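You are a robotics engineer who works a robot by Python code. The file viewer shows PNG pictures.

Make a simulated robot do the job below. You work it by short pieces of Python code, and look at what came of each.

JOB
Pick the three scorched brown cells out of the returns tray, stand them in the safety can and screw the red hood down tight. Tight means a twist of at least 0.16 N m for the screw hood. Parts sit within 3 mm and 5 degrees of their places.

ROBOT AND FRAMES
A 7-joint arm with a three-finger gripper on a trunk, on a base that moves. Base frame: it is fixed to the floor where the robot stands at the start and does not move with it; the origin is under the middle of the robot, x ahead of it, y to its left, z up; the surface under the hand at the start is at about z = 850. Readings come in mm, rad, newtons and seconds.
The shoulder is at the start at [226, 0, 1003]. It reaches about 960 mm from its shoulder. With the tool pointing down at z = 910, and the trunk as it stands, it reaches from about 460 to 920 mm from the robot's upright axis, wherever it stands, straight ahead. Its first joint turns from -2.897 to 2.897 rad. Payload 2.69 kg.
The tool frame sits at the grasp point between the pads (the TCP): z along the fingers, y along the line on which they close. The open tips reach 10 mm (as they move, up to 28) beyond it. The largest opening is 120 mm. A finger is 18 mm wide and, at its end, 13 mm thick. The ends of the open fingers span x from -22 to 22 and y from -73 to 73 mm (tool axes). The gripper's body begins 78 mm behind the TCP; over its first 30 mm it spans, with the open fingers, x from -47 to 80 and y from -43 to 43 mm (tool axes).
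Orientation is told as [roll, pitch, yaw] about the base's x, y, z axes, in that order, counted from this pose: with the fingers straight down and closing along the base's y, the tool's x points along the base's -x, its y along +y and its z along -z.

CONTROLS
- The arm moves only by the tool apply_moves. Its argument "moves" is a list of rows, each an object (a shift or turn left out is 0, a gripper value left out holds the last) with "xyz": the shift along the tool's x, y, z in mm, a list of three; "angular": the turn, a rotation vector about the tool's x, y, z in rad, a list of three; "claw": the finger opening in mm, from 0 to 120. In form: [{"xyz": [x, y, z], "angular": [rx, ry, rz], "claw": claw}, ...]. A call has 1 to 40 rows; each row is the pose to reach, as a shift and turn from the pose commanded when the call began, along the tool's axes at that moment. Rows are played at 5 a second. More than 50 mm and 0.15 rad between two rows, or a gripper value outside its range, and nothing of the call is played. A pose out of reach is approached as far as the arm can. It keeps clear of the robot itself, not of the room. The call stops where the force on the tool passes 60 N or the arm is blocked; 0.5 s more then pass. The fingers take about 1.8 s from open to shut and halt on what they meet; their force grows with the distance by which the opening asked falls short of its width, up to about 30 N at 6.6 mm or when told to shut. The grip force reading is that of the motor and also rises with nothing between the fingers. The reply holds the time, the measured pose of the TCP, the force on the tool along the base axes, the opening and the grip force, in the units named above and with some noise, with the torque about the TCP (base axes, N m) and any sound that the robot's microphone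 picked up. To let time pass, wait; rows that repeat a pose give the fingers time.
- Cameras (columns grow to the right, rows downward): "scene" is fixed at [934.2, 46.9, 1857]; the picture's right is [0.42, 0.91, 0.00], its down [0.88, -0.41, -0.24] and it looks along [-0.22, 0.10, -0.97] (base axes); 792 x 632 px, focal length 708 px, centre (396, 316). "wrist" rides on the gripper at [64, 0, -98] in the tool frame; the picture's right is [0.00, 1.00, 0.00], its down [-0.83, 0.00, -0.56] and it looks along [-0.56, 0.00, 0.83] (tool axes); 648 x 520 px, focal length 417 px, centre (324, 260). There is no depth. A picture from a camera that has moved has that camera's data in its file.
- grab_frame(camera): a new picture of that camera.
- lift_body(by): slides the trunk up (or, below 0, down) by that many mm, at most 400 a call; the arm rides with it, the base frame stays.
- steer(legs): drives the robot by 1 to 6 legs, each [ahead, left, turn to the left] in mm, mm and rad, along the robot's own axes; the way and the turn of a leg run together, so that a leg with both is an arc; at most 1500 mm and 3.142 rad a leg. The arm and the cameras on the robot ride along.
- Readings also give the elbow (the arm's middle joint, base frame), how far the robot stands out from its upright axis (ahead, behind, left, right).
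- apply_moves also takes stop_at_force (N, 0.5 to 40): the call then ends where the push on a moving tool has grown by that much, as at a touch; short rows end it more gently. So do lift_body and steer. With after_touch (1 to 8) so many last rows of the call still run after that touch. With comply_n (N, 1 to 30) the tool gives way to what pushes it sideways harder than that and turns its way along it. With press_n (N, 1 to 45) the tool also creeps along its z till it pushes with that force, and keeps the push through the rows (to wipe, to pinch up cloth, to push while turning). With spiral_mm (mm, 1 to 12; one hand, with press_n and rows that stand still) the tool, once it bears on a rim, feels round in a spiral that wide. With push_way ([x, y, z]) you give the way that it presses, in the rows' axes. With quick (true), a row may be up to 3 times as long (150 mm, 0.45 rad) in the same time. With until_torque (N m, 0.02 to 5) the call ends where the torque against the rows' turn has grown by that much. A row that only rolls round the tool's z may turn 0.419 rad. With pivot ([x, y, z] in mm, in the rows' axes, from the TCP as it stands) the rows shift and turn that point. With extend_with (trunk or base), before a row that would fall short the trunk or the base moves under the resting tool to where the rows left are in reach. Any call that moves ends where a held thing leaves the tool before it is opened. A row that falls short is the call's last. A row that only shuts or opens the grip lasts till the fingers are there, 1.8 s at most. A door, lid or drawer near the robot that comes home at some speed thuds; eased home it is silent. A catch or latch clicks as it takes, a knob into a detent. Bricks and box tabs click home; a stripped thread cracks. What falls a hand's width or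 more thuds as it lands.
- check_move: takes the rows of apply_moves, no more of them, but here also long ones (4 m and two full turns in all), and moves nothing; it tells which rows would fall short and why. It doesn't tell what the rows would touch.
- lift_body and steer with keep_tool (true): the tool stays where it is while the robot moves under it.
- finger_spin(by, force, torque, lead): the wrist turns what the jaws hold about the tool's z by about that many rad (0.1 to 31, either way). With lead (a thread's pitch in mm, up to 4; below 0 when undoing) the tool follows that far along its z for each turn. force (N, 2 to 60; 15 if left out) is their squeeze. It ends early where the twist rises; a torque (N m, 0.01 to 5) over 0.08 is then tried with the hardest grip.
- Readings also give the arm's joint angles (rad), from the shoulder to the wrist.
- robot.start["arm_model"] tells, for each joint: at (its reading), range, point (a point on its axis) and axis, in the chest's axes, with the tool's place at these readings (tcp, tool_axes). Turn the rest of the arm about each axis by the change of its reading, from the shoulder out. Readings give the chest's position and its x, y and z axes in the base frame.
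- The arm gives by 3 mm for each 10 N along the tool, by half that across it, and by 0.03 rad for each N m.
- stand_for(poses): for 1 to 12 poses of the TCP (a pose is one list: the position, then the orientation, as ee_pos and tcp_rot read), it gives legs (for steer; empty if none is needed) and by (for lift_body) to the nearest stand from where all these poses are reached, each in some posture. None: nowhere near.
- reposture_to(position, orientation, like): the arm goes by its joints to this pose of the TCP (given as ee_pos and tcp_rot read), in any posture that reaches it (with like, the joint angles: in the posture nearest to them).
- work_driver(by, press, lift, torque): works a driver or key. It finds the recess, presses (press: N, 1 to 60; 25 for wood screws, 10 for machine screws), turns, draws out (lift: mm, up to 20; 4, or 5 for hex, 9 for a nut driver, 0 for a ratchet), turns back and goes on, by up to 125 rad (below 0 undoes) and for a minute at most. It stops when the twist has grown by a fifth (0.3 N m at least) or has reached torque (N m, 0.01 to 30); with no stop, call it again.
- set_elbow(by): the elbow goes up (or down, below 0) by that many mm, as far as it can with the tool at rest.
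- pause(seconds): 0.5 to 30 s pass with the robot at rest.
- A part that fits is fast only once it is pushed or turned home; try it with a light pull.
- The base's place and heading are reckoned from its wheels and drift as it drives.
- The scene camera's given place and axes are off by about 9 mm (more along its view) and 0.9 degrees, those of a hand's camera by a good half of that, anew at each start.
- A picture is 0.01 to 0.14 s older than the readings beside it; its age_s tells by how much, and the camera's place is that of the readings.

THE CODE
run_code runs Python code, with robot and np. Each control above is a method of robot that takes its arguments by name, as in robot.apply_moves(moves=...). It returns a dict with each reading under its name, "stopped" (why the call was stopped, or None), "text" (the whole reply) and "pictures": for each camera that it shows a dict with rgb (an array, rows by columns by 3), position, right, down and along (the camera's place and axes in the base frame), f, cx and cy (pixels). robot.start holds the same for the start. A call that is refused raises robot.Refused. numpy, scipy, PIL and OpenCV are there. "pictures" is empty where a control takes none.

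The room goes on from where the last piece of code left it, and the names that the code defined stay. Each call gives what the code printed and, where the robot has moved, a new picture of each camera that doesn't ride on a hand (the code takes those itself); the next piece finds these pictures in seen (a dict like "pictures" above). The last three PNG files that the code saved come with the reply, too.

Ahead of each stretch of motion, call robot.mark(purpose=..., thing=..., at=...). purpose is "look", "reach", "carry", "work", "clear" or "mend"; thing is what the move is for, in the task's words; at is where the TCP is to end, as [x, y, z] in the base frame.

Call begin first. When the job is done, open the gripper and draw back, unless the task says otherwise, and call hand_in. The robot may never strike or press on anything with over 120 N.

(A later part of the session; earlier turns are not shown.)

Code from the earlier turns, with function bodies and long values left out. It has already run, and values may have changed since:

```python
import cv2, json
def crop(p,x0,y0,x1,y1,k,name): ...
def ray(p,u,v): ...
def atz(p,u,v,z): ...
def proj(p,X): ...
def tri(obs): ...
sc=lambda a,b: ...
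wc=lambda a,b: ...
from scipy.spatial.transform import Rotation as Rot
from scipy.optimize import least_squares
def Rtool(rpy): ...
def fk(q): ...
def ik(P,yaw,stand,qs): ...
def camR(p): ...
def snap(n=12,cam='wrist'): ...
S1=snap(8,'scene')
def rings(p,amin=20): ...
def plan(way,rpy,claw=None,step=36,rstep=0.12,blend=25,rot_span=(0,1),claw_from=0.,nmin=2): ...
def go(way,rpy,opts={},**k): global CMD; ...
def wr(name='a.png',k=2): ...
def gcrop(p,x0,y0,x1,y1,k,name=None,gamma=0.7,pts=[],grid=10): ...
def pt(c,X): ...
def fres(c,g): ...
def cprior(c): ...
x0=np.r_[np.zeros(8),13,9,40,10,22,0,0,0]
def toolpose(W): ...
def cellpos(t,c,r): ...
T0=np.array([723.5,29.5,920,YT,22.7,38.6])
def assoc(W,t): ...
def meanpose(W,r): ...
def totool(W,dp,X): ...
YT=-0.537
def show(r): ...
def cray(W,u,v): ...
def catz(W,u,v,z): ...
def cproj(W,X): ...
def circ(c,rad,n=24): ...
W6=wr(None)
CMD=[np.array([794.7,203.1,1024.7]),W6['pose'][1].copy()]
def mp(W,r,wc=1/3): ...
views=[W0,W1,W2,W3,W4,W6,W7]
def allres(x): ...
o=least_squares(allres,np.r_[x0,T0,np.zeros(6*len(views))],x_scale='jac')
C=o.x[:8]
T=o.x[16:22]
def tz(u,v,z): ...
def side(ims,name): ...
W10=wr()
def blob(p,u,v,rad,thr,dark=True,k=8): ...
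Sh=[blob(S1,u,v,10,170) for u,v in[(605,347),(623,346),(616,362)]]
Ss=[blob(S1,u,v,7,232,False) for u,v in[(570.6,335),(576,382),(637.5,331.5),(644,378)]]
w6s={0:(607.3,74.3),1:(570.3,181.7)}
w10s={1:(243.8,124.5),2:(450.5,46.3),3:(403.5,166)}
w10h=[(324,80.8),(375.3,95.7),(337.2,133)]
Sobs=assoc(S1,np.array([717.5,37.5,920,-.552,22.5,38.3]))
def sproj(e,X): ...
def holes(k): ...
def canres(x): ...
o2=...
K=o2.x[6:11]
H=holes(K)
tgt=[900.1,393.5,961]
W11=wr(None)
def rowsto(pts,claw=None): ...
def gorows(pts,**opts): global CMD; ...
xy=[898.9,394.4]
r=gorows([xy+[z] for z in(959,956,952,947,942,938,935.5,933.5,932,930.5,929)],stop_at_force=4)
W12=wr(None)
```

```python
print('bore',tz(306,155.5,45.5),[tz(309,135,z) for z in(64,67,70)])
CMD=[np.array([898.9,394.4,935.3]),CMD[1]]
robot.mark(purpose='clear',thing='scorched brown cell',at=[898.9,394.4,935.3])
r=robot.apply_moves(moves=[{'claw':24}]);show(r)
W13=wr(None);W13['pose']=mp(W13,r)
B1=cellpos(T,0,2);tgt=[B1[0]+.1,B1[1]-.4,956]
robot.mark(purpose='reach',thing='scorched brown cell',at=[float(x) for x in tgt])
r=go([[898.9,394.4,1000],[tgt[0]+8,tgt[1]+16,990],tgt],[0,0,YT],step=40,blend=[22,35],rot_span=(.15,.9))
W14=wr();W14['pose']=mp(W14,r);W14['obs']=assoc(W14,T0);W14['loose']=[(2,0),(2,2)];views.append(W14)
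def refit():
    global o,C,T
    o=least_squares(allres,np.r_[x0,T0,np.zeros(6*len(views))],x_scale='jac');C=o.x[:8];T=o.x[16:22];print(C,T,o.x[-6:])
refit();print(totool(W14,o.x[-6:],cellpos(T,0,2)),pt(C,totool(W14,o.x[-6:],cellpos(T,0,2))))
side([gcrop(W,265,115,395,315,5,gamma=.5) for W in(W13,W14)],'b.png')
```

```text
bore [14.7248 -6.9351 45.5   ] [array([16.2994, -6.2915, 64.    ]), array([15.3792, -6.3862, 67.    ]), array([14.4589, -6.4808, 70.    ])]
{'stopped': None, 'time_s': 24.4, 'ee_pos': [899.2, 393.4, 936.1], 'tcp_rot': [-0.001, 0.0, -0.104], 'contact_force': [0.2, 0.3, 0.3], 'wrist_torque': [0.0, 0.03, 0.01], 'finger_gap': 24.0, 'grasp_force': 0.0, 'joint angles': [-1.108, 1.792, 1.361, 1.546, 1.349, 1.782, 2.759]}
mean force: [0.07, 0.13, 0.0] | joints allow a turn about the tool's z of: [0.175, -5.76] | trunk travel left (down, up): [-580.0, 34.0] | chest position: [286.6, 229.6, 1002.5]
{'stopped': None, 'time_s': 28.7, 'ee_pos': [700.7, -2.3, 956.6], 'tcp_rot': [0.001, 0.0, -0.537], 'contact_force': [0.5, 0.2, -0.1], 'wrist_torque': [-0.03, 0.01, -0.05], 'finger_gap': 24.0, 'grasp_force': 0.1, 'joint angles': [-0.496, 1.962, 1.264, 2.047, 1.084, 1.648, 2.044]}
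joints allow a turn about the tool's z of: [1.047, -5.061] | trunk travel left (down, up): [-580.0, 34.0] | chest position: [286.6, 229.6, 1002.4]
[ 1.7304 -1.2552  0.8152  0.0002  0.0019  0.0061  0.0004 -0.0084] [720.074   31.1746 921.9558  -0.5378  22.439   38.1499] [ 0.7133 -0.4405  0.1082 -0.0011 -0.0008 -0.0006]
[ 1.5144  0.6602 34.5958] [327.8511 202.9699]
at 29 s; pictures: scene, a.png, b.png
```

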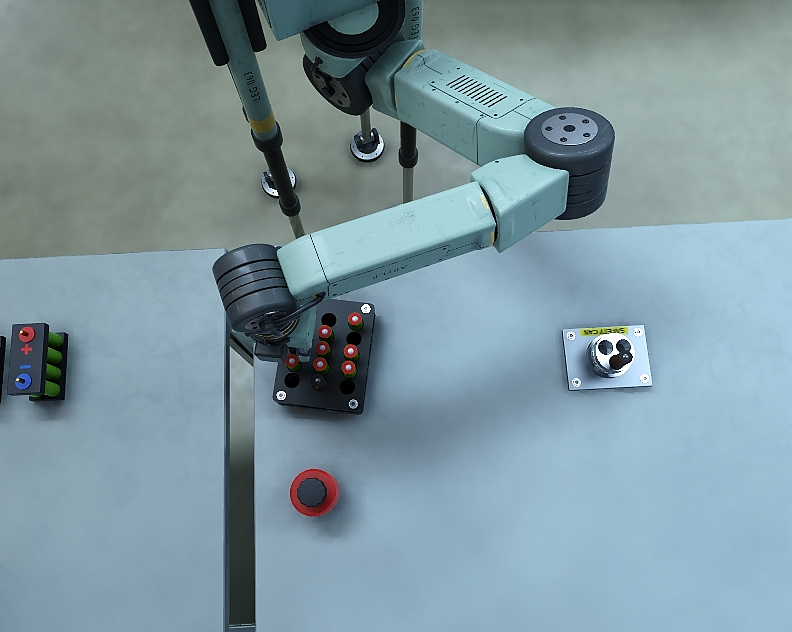

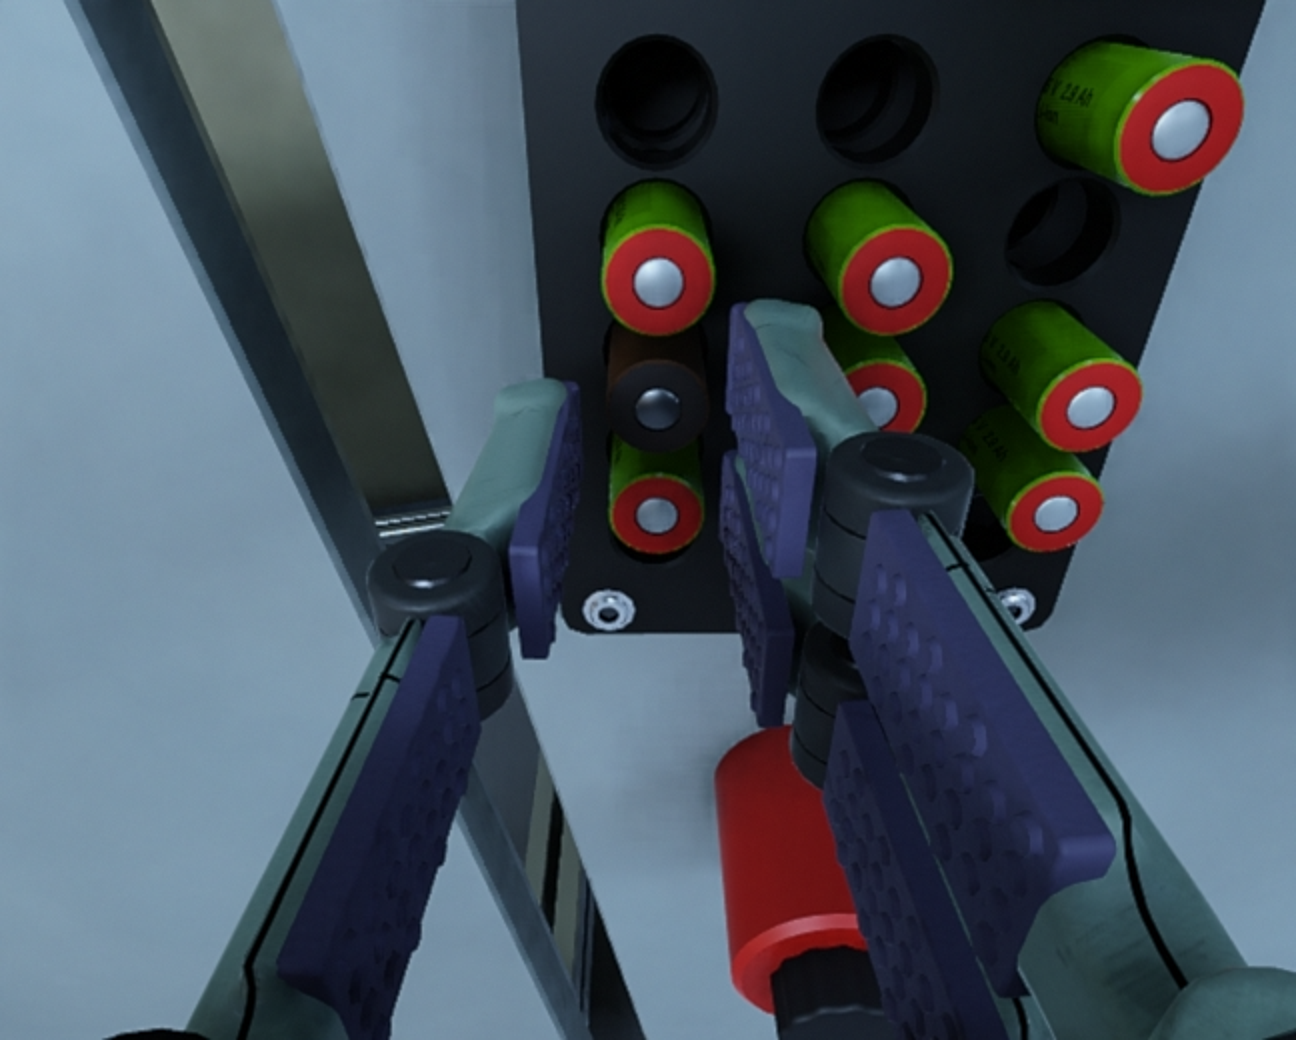

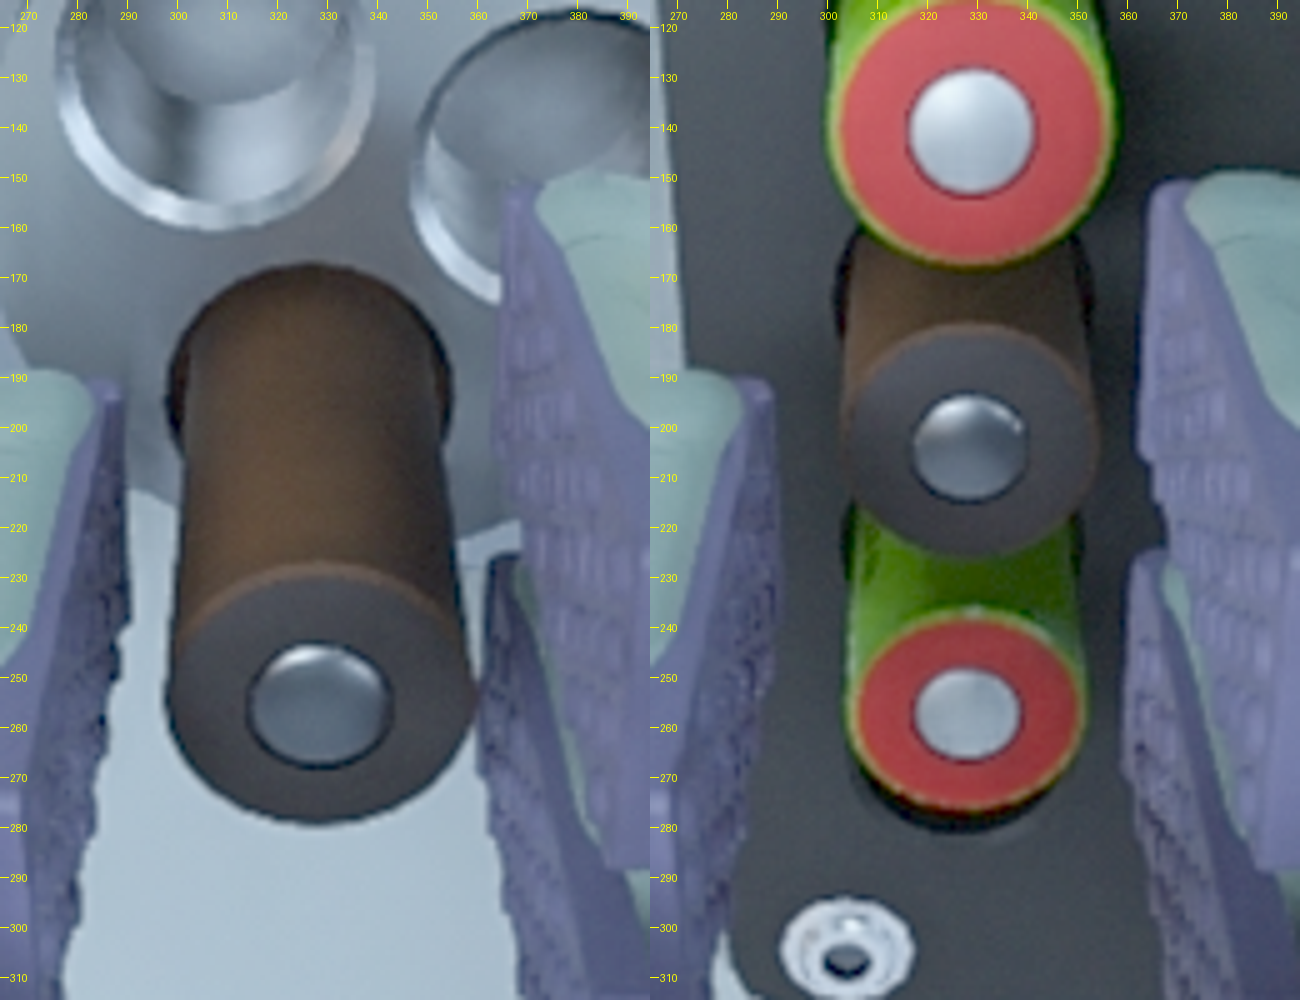

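```python
xy=[float(CMD[0][0]-.2),float(CMD[0][1]+1.4)]
robot.mark(purpose='reach',thing='scorched brown cell',at=xy+[930])
r=gorows([xy+[z] for z in(952,946,940,934,930)],stop_at_force=6)
if not r['stopped']:
    r=robot.apply_moves(moves=[{'claw':0}]);show(r)
    W15=wr(None)
    robot.mark(purpose='carry',thing='scorched brown cell',at=xy+[955])
    r=go([xy+[955]],[0,0,YT],nmin=4)
    W16=wr()
    side([gcrop(W,265,115,395,335,5,gamma=.5) for W in(W15,W16)],'b.png')
```

```text
{'stopped': None, 'time_s': 30.2, 'ee_pos': [700.1, -1.4, 931.2], 'tcp_rot': [0.001, 0.002, -0.537], 'contact_force': [0.4, -0.4, -0.1], 'wrist_torque': [-0.02, 0.04, 0.01], 'finger_gap': 24.0, 'grasp_force': 0.1, 'joint angles': [-0.499, 1.93, 1.309, 2.087, 1.131, 1.611, 2.03]}
joints allow a turn about the tool's z of: [1.047, -5.061] | trunk travel left (down, up): [-580.0, 34.0] | chest position: [286.6, 229.6, 1002.4]
{'stopped': None, 'time_s': 30.9, 'ee_pos': [700.1, -1.3, 931.0], 'tcp_rot': [0.001, 0.002, -0.537], 'contact_force': [-0.3, 0.5, -0.3], 'wrist_torque': [0.01, 0.02, -0.03], 'finger_gap': 17.7, 'grasp_force': 30.3, 'joint angles': [-0.499, 1.93, 1.309, 2.087, 1.131, 1.611, 2.03]}
mean force: [0.19, 0.17, 0.06] | joints allow a turn about the tool's z of: [1.047, -5.061] | trunk travel left (down, up): [-580.0, 34.0] | chest position: [286.7, 230.0, 1001.9]
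{'stopped': None, 'time_s': 32.0, 'ee_pos': [700.4, -2.1, 956.5], 'tcp_rot': [0.003, -0.001, -0.538], 'contact_force': [0.3, 0.2, -0.1], 'wrist_torque': [-0.02, 0.04, 0.01], 'finger_gap': 17.7, 'grasp_force': 30.5, 'joint angles': [-0.499, 1.955, 1.26, 2.051, 1.089, 1.649, 2.042]}
joints allow a turn about the tool's z of: [1.047, -5.061] | trunk travel left (down, up): [-580.0, 34.0] | chest position: [286.7, 230.0, 1002.0]
at 32 s; pictures: scene, a.png, b.png
```

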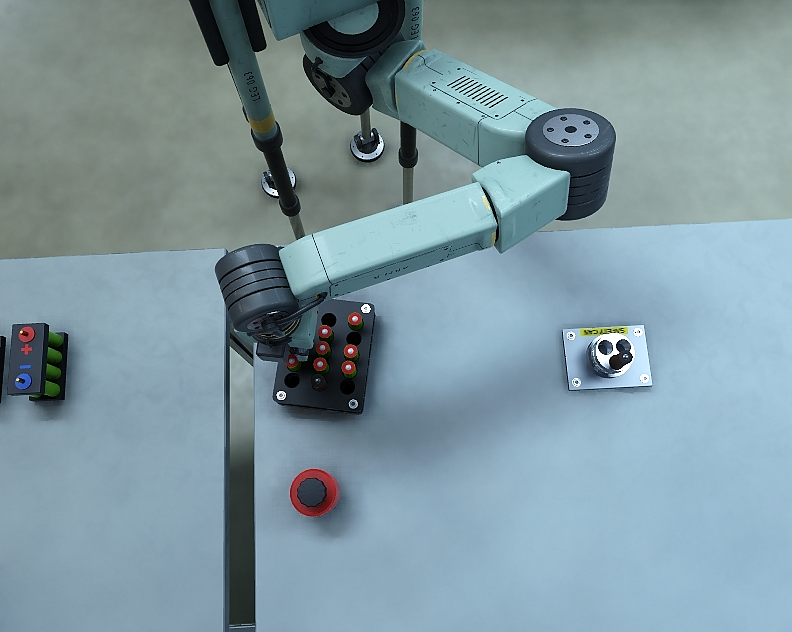

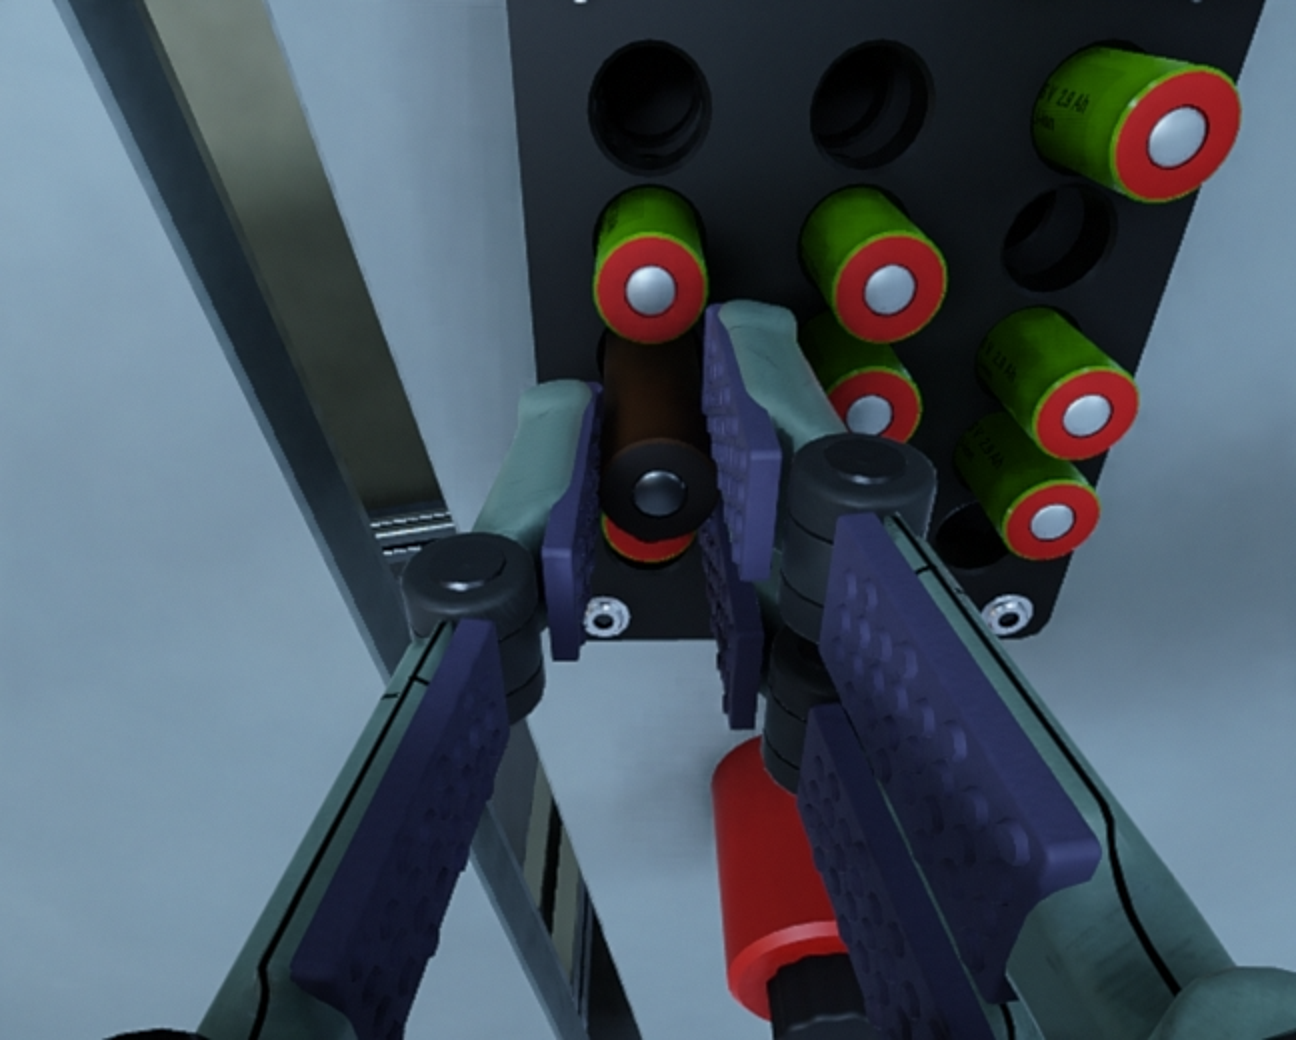

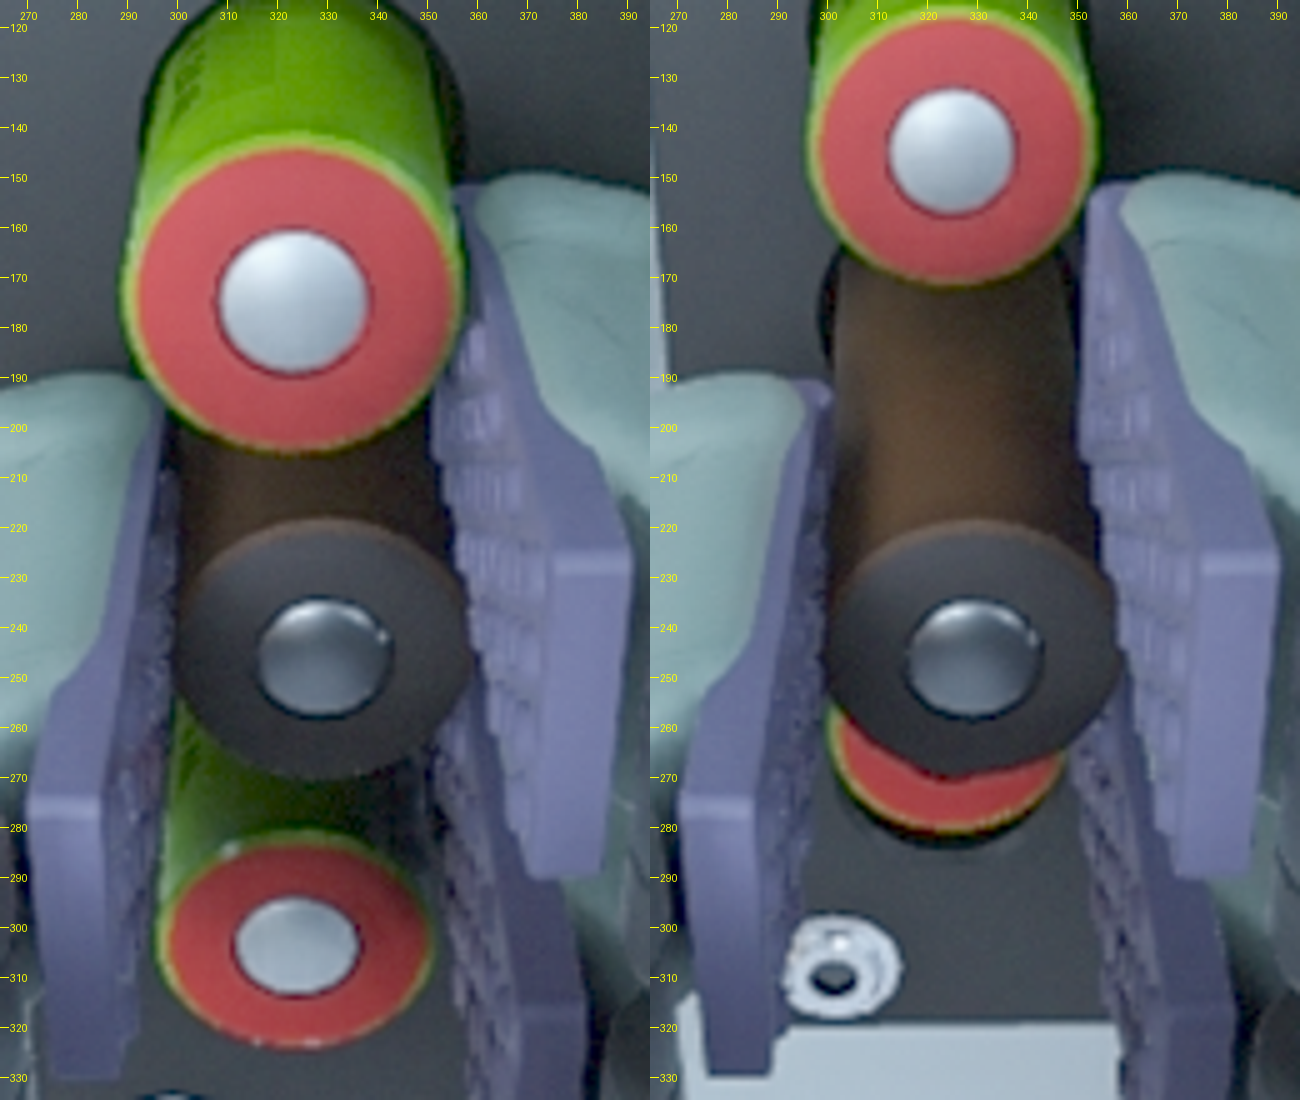

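```python
tgt=[874.3,390.7,969.5]
way=[xy+[1030],[873.5,388.5,1020],tgt]
kw=dict(step=34,blend=[22,28],rot_span=(0.13,0.88))
rows,_=plan(way,[0,0,0.4],**kw)
ck=robot.check_move(moves=rows)['text'];print(len(rows),ck)
if 'every row' in ck:
    robot.mark(purpose='carry',thing='scorched brown cell',at=tgt)
    r=go(way,[0,0,0.4],**kw)
    W17=wr();W17['pose']=mp(W17,r);print(W17['pose'])
    gcrop(W17,265,105,425,285,6,'b.png',pts=np.vstack([cproj(W17,circ(h,10.7)) for h in H[:2]]+[cproj(W17,circ(K[:3],26.8,40))]))
    print([cproj(W17,h) for h in H])
```

```text
23 every row is in reach
{'stopped': None, 'time_s': 37.0, 'ee_pos': [874.6, 390.0, 970.4], 'tcp_rot': [0.003, 0.007, 0.395], 'contact_force': [-0.4, 0.4, -1.4], 'wrist_torque': [0.01, 0.0, 0.01], 'finger_gap': 17.7, 'grasp_force': 29.8, 'joint angles': [-1.164, 1.883, 1.346, 1.59, 1.243, 1.784, 2.246]}
joints allow a turn about the tool's z of: [0.698, -2.269] | trunk travel left (down, up): [-580.0, 34.0] | chest position: [286.8, 230.1, 1002.1]
(array([874.9749, 390.5773, 970.2248]), array([[-0.9221, -0.3868, -0.006 ],
       [-0.3868,  0.9221,  0.0008],
       [ 0.0053,  0.003 , -1.    ]]))
[array([322.6608, 160.6157]), array([362.0962, 196.7084]), array([310.1646, 210.7016])]
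at 37 s; pictures: scene, a.png, b.png
```

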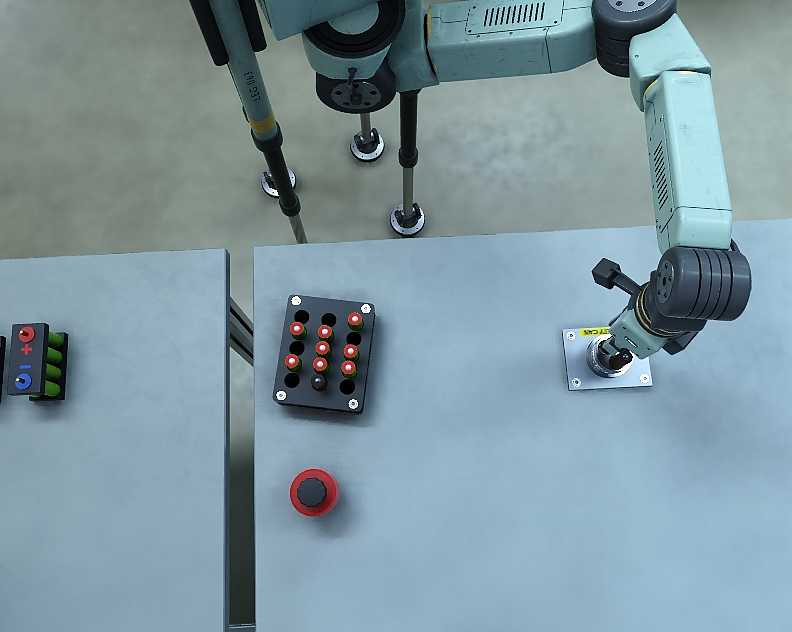

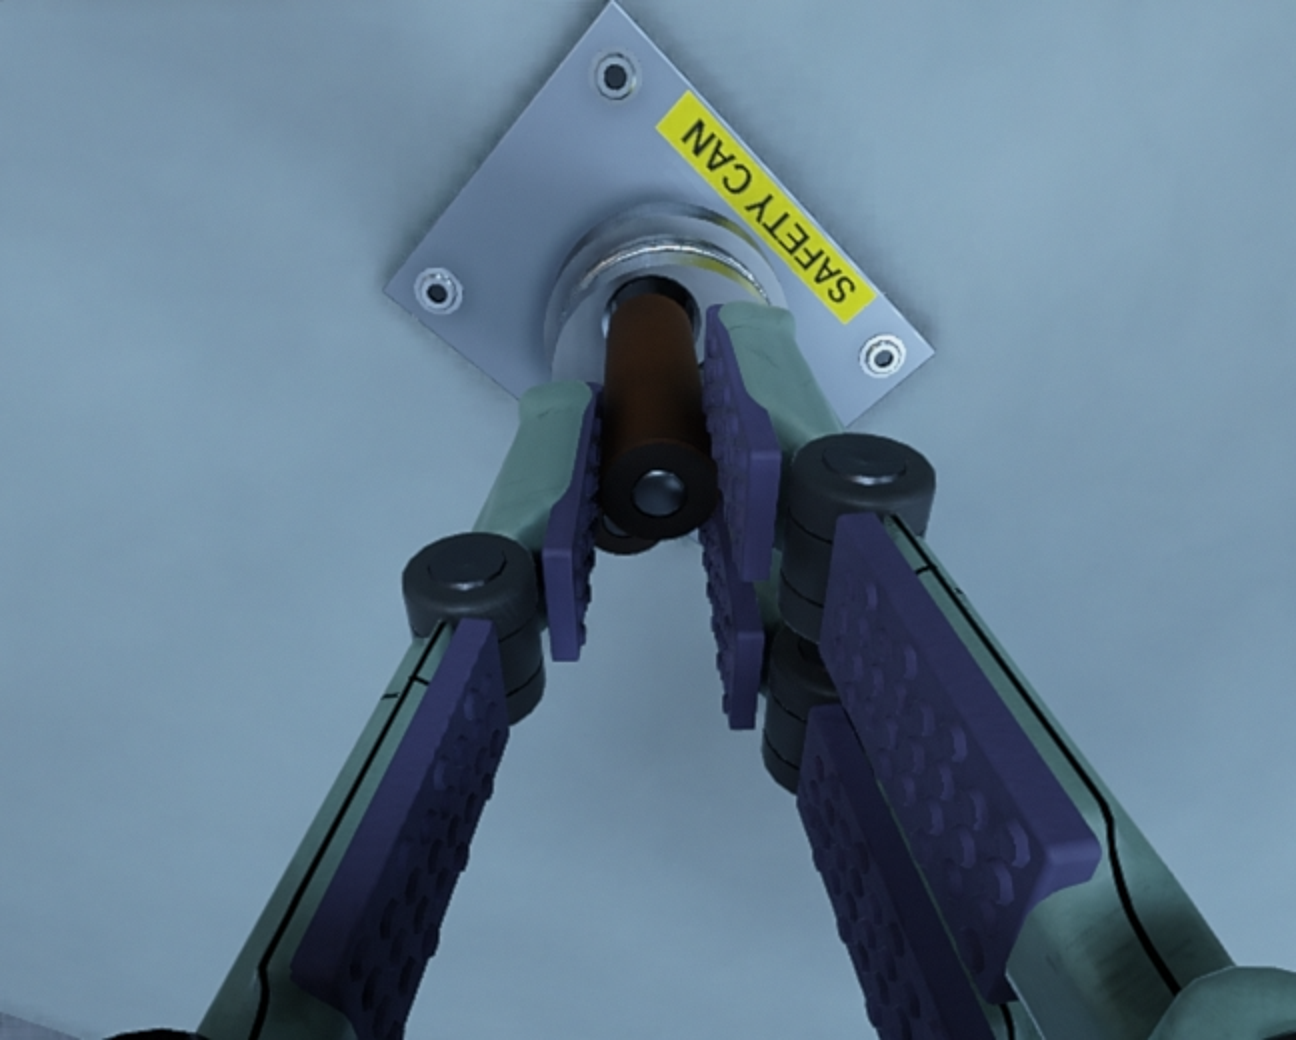

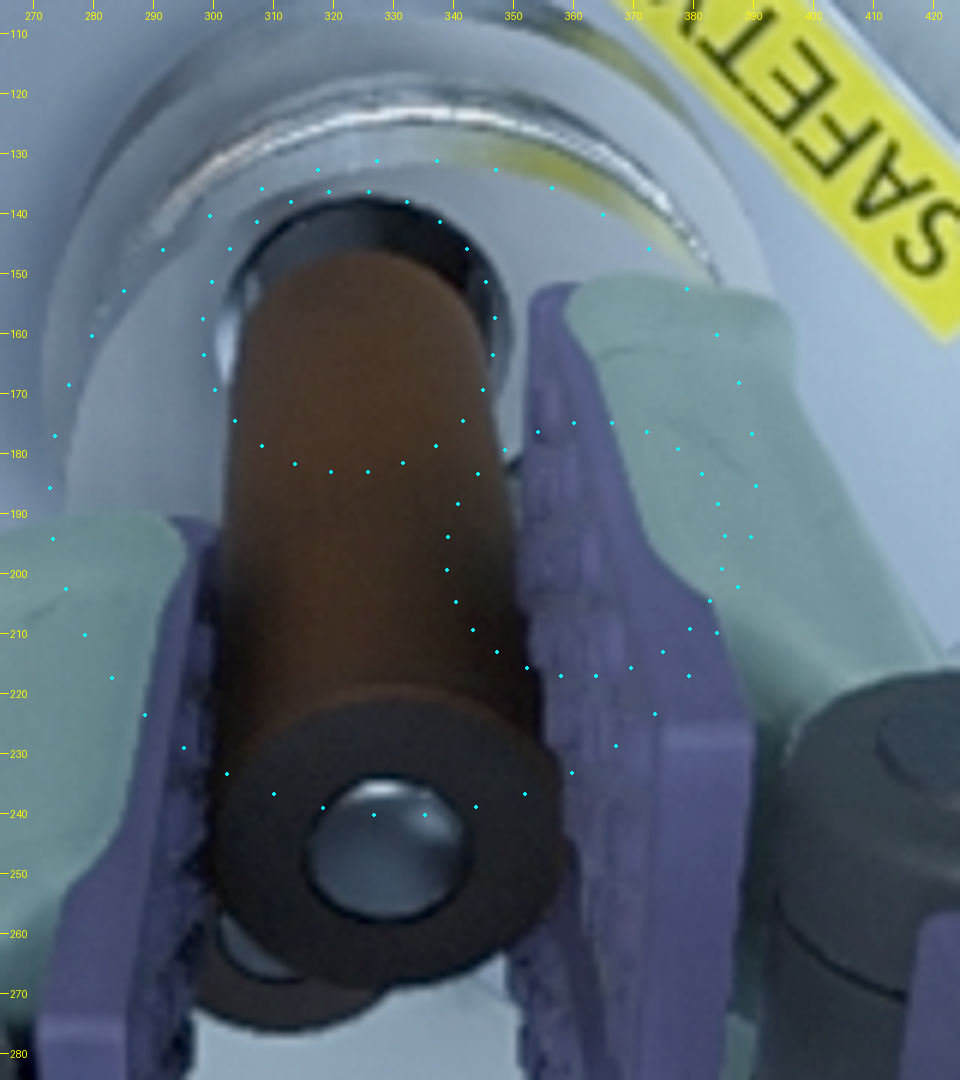

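```python
hole=tz(325.2,137,78.9)-[10.8,0,0];foot=tz(325,146,72.5)-[9,0,0];print(hole,foot,tz(329,218,9),tz(329,269,9))
d=CMD[1]@np.r_[(hole-foot)[:2],0];print(d)
xy=[float(x) for x in (CMD[0]+d)[:2]]
robot.mark(purpose='carry',thing='scorched brown cell',at=xy+[941])
r=gorows([xy+[z] for z in(966,962,957,952,947,944,942,940.5,939,937.5,936)],stop_at_force=4)
W18=wr(None);W18['pose']=mp(W18,r);print(W18['pose'])
gcrop(W18,245,105,425,335,4.5,'b.png')
```

```text
[ 0.026   0.1246 78.9   ] [ 0.071  -0.0151 72.5   ] [9.2283 0.6263 9.    ] [-8.6377  0.6851  9.    ]
[-0.0129  0.1461  0.    ]
{'stopped': "stopped in row 4: the force on the tool changed by as much as was asked; the commanded pose now lies on the row's line, as far along as the tool got", 'time_s': 38.2, 'ee_pos': [875.1, 389.1, 964.3], 'tcp_rot': [0.003, 0.007, 0.397], 'contact_force': [-0.1, -0.2, 0.3], 'wrist_torque': [0.01, -0.02, -0.02], 'finger_gap': 17.7, 'grasp_force': 29.9, 'joint angles': [-1.168, 1.874, 1.351, 1.6, 1.25, 1.777, 2.243]}
joints allow a turn about the tool's z of: [0.698, -2.443] | trunk travel left (down, up): [-579.0, 34.0] | chest position: [286.8, 230.1, 1002.1] | stopped in row 4: the force on the tool changed by as much as was asked; the commanded pose now lies on the row's line, as far along as the tool got
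(array([875.4551, 389.4617, 964.3724]), array([[-0.9215, -0.3882, -0.0067],
       [-0.3882,  0.9216, -0.0008],
       [ 0.0065,  0.0019, -1.    ]]))
at 38 s; pictures: scene, b.png
```

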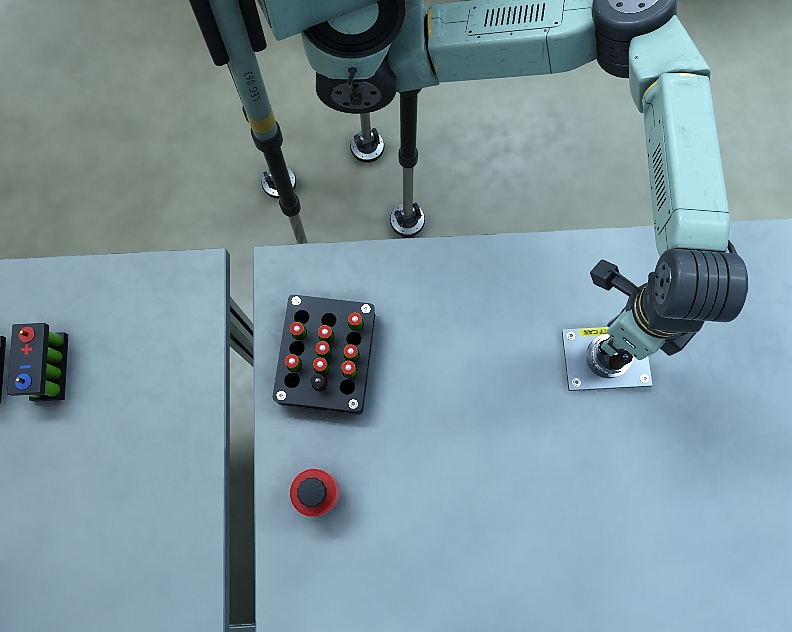

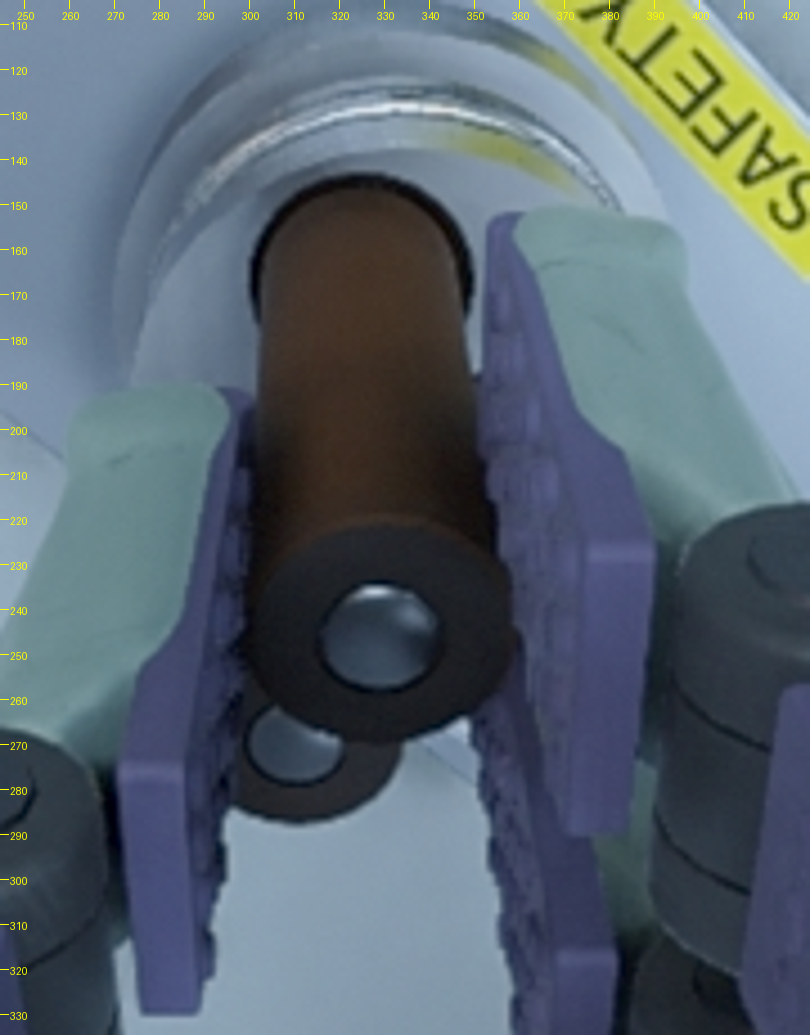

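```python
A=snap(8)
side([gcrop(W,292,128,358,198,8,gamma=.45) for W in(W17,A)],'a.png')
side([gcrop(W12,270,90,360,210,8,gamma=.6)],'b.png')
g=A['rgb']
print('col',[(v,g[v,323:328].mean(0).round().tolist()) for v in range(140,151)])
print('row',[(u,g[164:168,u].mean(0).round().tolist()) for u in list(range(297,308))+list(range(342,353))])
```

```text
col [(140, [71.0, 88.0, 108.0]), (141, [77.0, 93.0, 112.0]), (142, [81.0, 94.0, 110.0]), (143, [36.0, 44.0, 54.0]), (144, [6.0, 8.0, 12.0]), (145, [8.0, 7.0, 9.0]), (146, [10.0, 9.0, 9.0]), (147, [22.0, 19.0, 17.0]), (148, [25.0, 20.0, 17.0]), (149, [26.0, 20.0, 17.0]), (150, [27.0, 21.0, 17.0])]
row [(297, [68.0, 87.0, 109.0]), (298, [70.0, 87.0, 109.0]), (299, [73.0, 88.0, 106.0]), (300, [30.0, 39.0, 52.0]), (301, [0.0, 0.0, 5.0]), (302, [5.0, 6.0, 8.0]), (303, [28.0, 27.0, 28.0]), (304, [35.0, 33.0, 34.0]), (305, [34.0, 31.0, 31.0]), (306, [34.0, 29.0, 28.0]), (307, [34.0, 29.0, 27.0]), (342, [42.0, 34.0, 29.0]), (343, [42.0, 35.0, 32.0]), (344, [45.0, 40.0, 37.0]), (345, [50.0, 45.0, 44.0]), (346, [30.0, 27.0, 26.0]), (347, [8.0, 6.0, 6.0]), (348, [5.0, 5.0, 6.0]), (349, [7.0, 12.0, 17.0]), (350, [49.0, 61.0, 74.0]), (351, [96.0, 111.0, 132.0]), (352, [76.0, 90.0, 118.0])]
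at 38 s; pictures: a.png, b.png
```

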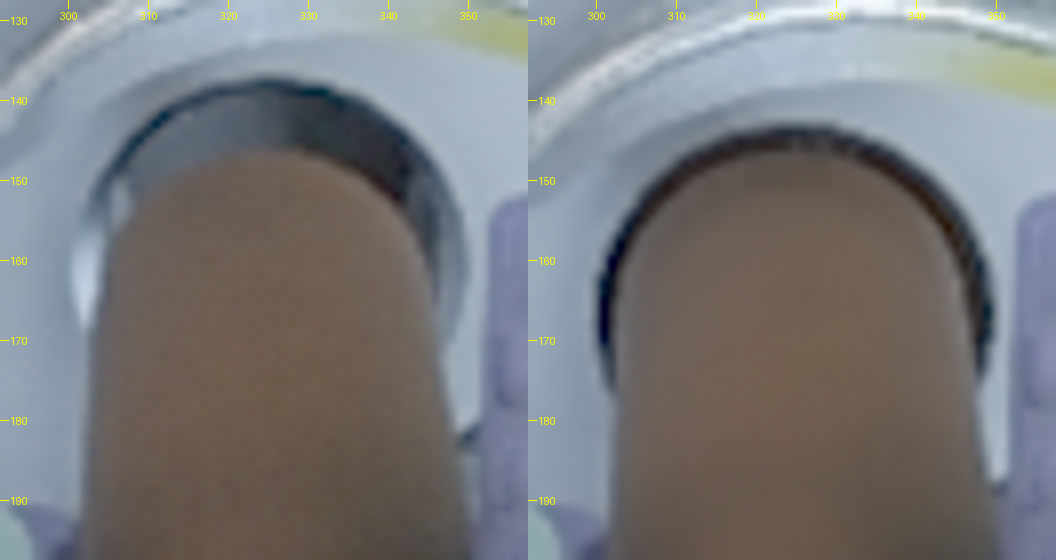

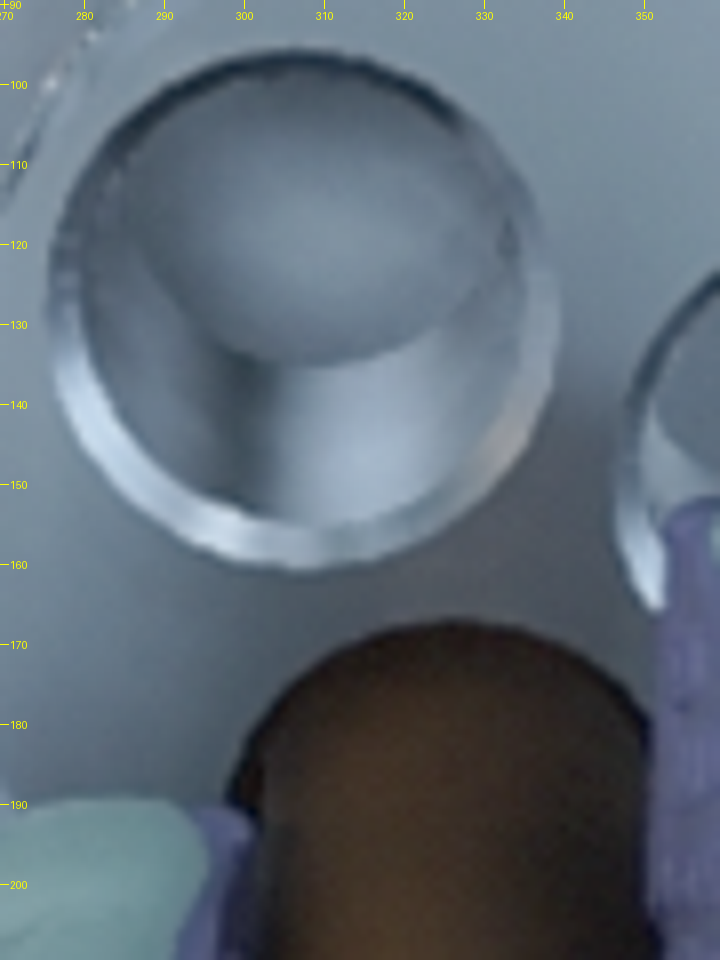

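```python
CMD=[np.array(xy+[963.6]),CMD[1]]
xy=[xy[0]-.1,xy[1]+.2]
robot.mark(purpose='carry',thing='scorched brown cell',at=xy+[941])
r=gorows([xy+[z] for z in(962,959.5,956,951.5,947,944,942,940.5,939,937.5,936)],stop_at_force=7)
W19=wr(None);W19['pose']=mp(W19,r);print(W19['pose'])
gcrop(W19,245,105,425,335,4.5,'b.png')
```

```text
{'stopped': "stopped in row 11: the force on the tool changed by as much as was asked; the commanded pose now lies on the row's line, as far along as the tool got", 'time_s': 41.0, 'ee_pos': [875.0, 389.2, 942.0], 'tcp_rot': [0.001, 0.003, 0.396], 'contact_force': [0.1, -0.2, 0.7], 'wrist_torque': [0.04, 0.03, 0.03], 'finger_gap': 17.7, 'grasp_force': 29.8, 'joint angles': [-1.178, 1.845, 1.374, 1.637, 1.278, 1.744, 2.231]}
joints allow a turn about the tool's z of: [0.698, -2.793] | trunk travel left (down, up): [-580.0, 34.0] | chest position: [286.7, 230.0, 1002.0] | stopped in row 11: the force on the tool changed by as much as was asked; the commanded pose now lies on the row's line, as far along as the tool got
(array([875.0522, 389.2276, 942.1172]), array([[-0.9217, -0.388 , -0.0024],
       [-0.388 ,  0.9217,  0.0009],
       [ 0.0019,  0.0018, -1.    ]]))
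at 41 s; pictures: scene, b.png
```

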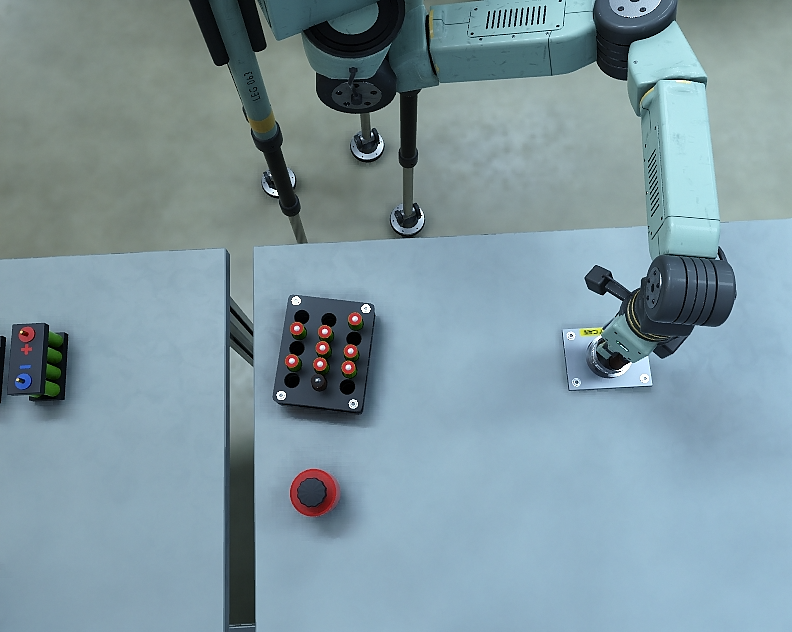

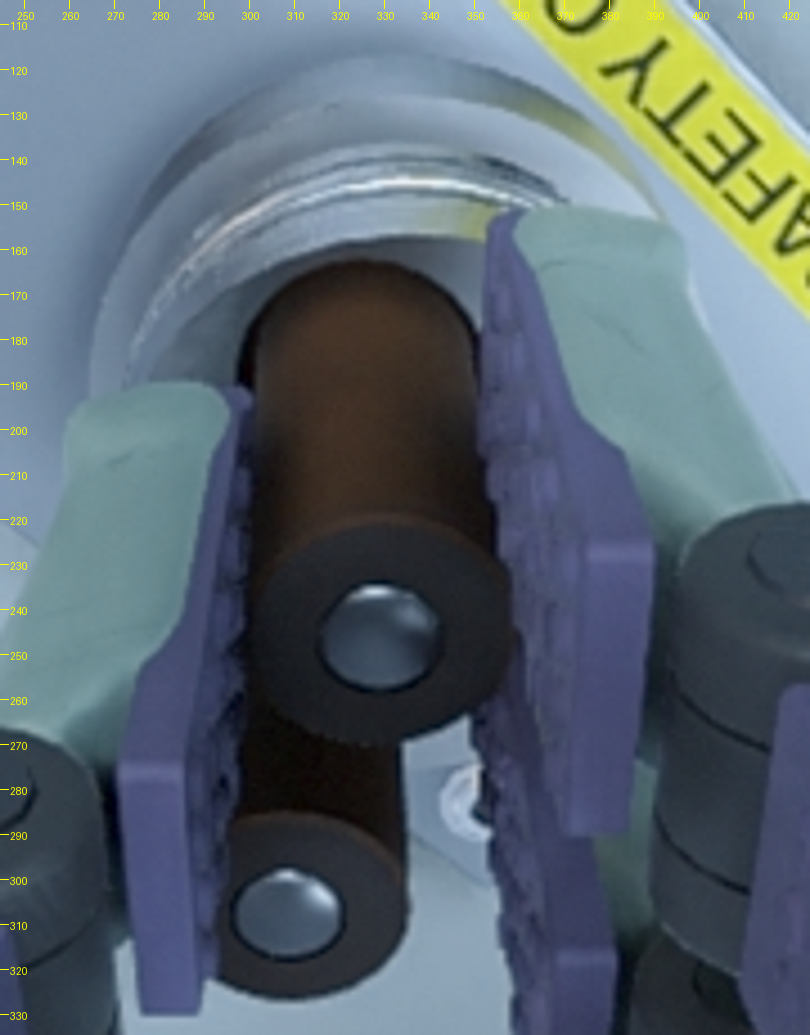

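```python
CMD=[np.array(xy+[941.3]),CMD[1]]
robot.mark(purpose='clear',thing='scorched brown cell',at=xy+[941.3])
r=robot.apply_moves(moves=[{'claw':24}]);show(r)
B3=cellpos(T,1,4);tgt=[float(B3[0]),float(B3[1]+.6),956]
robot.mark(purpose='reach',thing='scorched brown cell',at=tgt)
r=go([xy+[1003],[tgt[0]+5,tgt[1]+16,990],tgt],[0,0,YT],step=40,blend=[22,35],rot_span=(.12,.92))
W20=wr();W20['pose']=mp(W20,r);W20['obs']=assoc(W20,T0);W20['loose']=[(2,0),(2,2),(0,1),(0,3)];views.append(W20)
refit();print(totool(W20,o.x[-6:],cellpos(T,1,4)),pt(C,totool(W20,o.x[-6:],cellpos(T,1,4))))
side([gcrop(W,265,115,395,315,5,gamma=.5) for W in(W20,)],'b.png')
```

```text
{'stopped': None, 'time_s': 41.5, 'ee_pos': [875.0, 389.3, 942.0], 'tcp_rot': [0.001, 0.004, 0.396], 'contact_force': [-0.4, -0.2, 0.6], 'wrist_torque': [0.04, 0.0, -0.01], 'finger_gap': 24.6, 'grasp_force': 0.0, 'joint angles': [-1.178, 1.845, 1.374, 1.637, 1.278, 1.744, 2.231]}
mean force: [0.23, 0.32, 0.25] | joints allow a turn about the tool's z of: [0.698, -2.793] | trunk travel left (down, up): [-580.0, 34.0] | chest position: [286.7, 230.0, 1002.1]
{'stopped': None, 'time_s': 45.3, 'ee_pos': [757.8, 8.1, 957.6], 'tcp_rot': [0.002, 0.004, -0.534], 'contact_force': [0.4, 0.2, -0.3], 'wrist_torque': [0.01, -0.01, 0.04], 'finger_gap': 24.6, 'grasp_force': 0.0, 'joint angles': [-0.506, 1.953, 1.323, 1.909, 1.126, 1.667, 2.199]}
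joints allow a turn about the tool's z of: [0.873, -5.236] | trunk travel left (down, up): [-580.0, 34.0] | chest position: [286.7, 230.0, 1001.5]
[ 1.7087 -1.2293  0.7599  0.0006  0.0017  0.006   0.0015 -0.0112] [720.0623  31.242  922.0897  -0.5371  22.3968  38.1421] [-0.3161 -0.1086 -0.3581  0.0001 -0.0004  0.0023]
[-0.2779  0.2458 34.9372] [326.6706 207.1735]
at 45 s; pictures: scene, a.png, b.png
```

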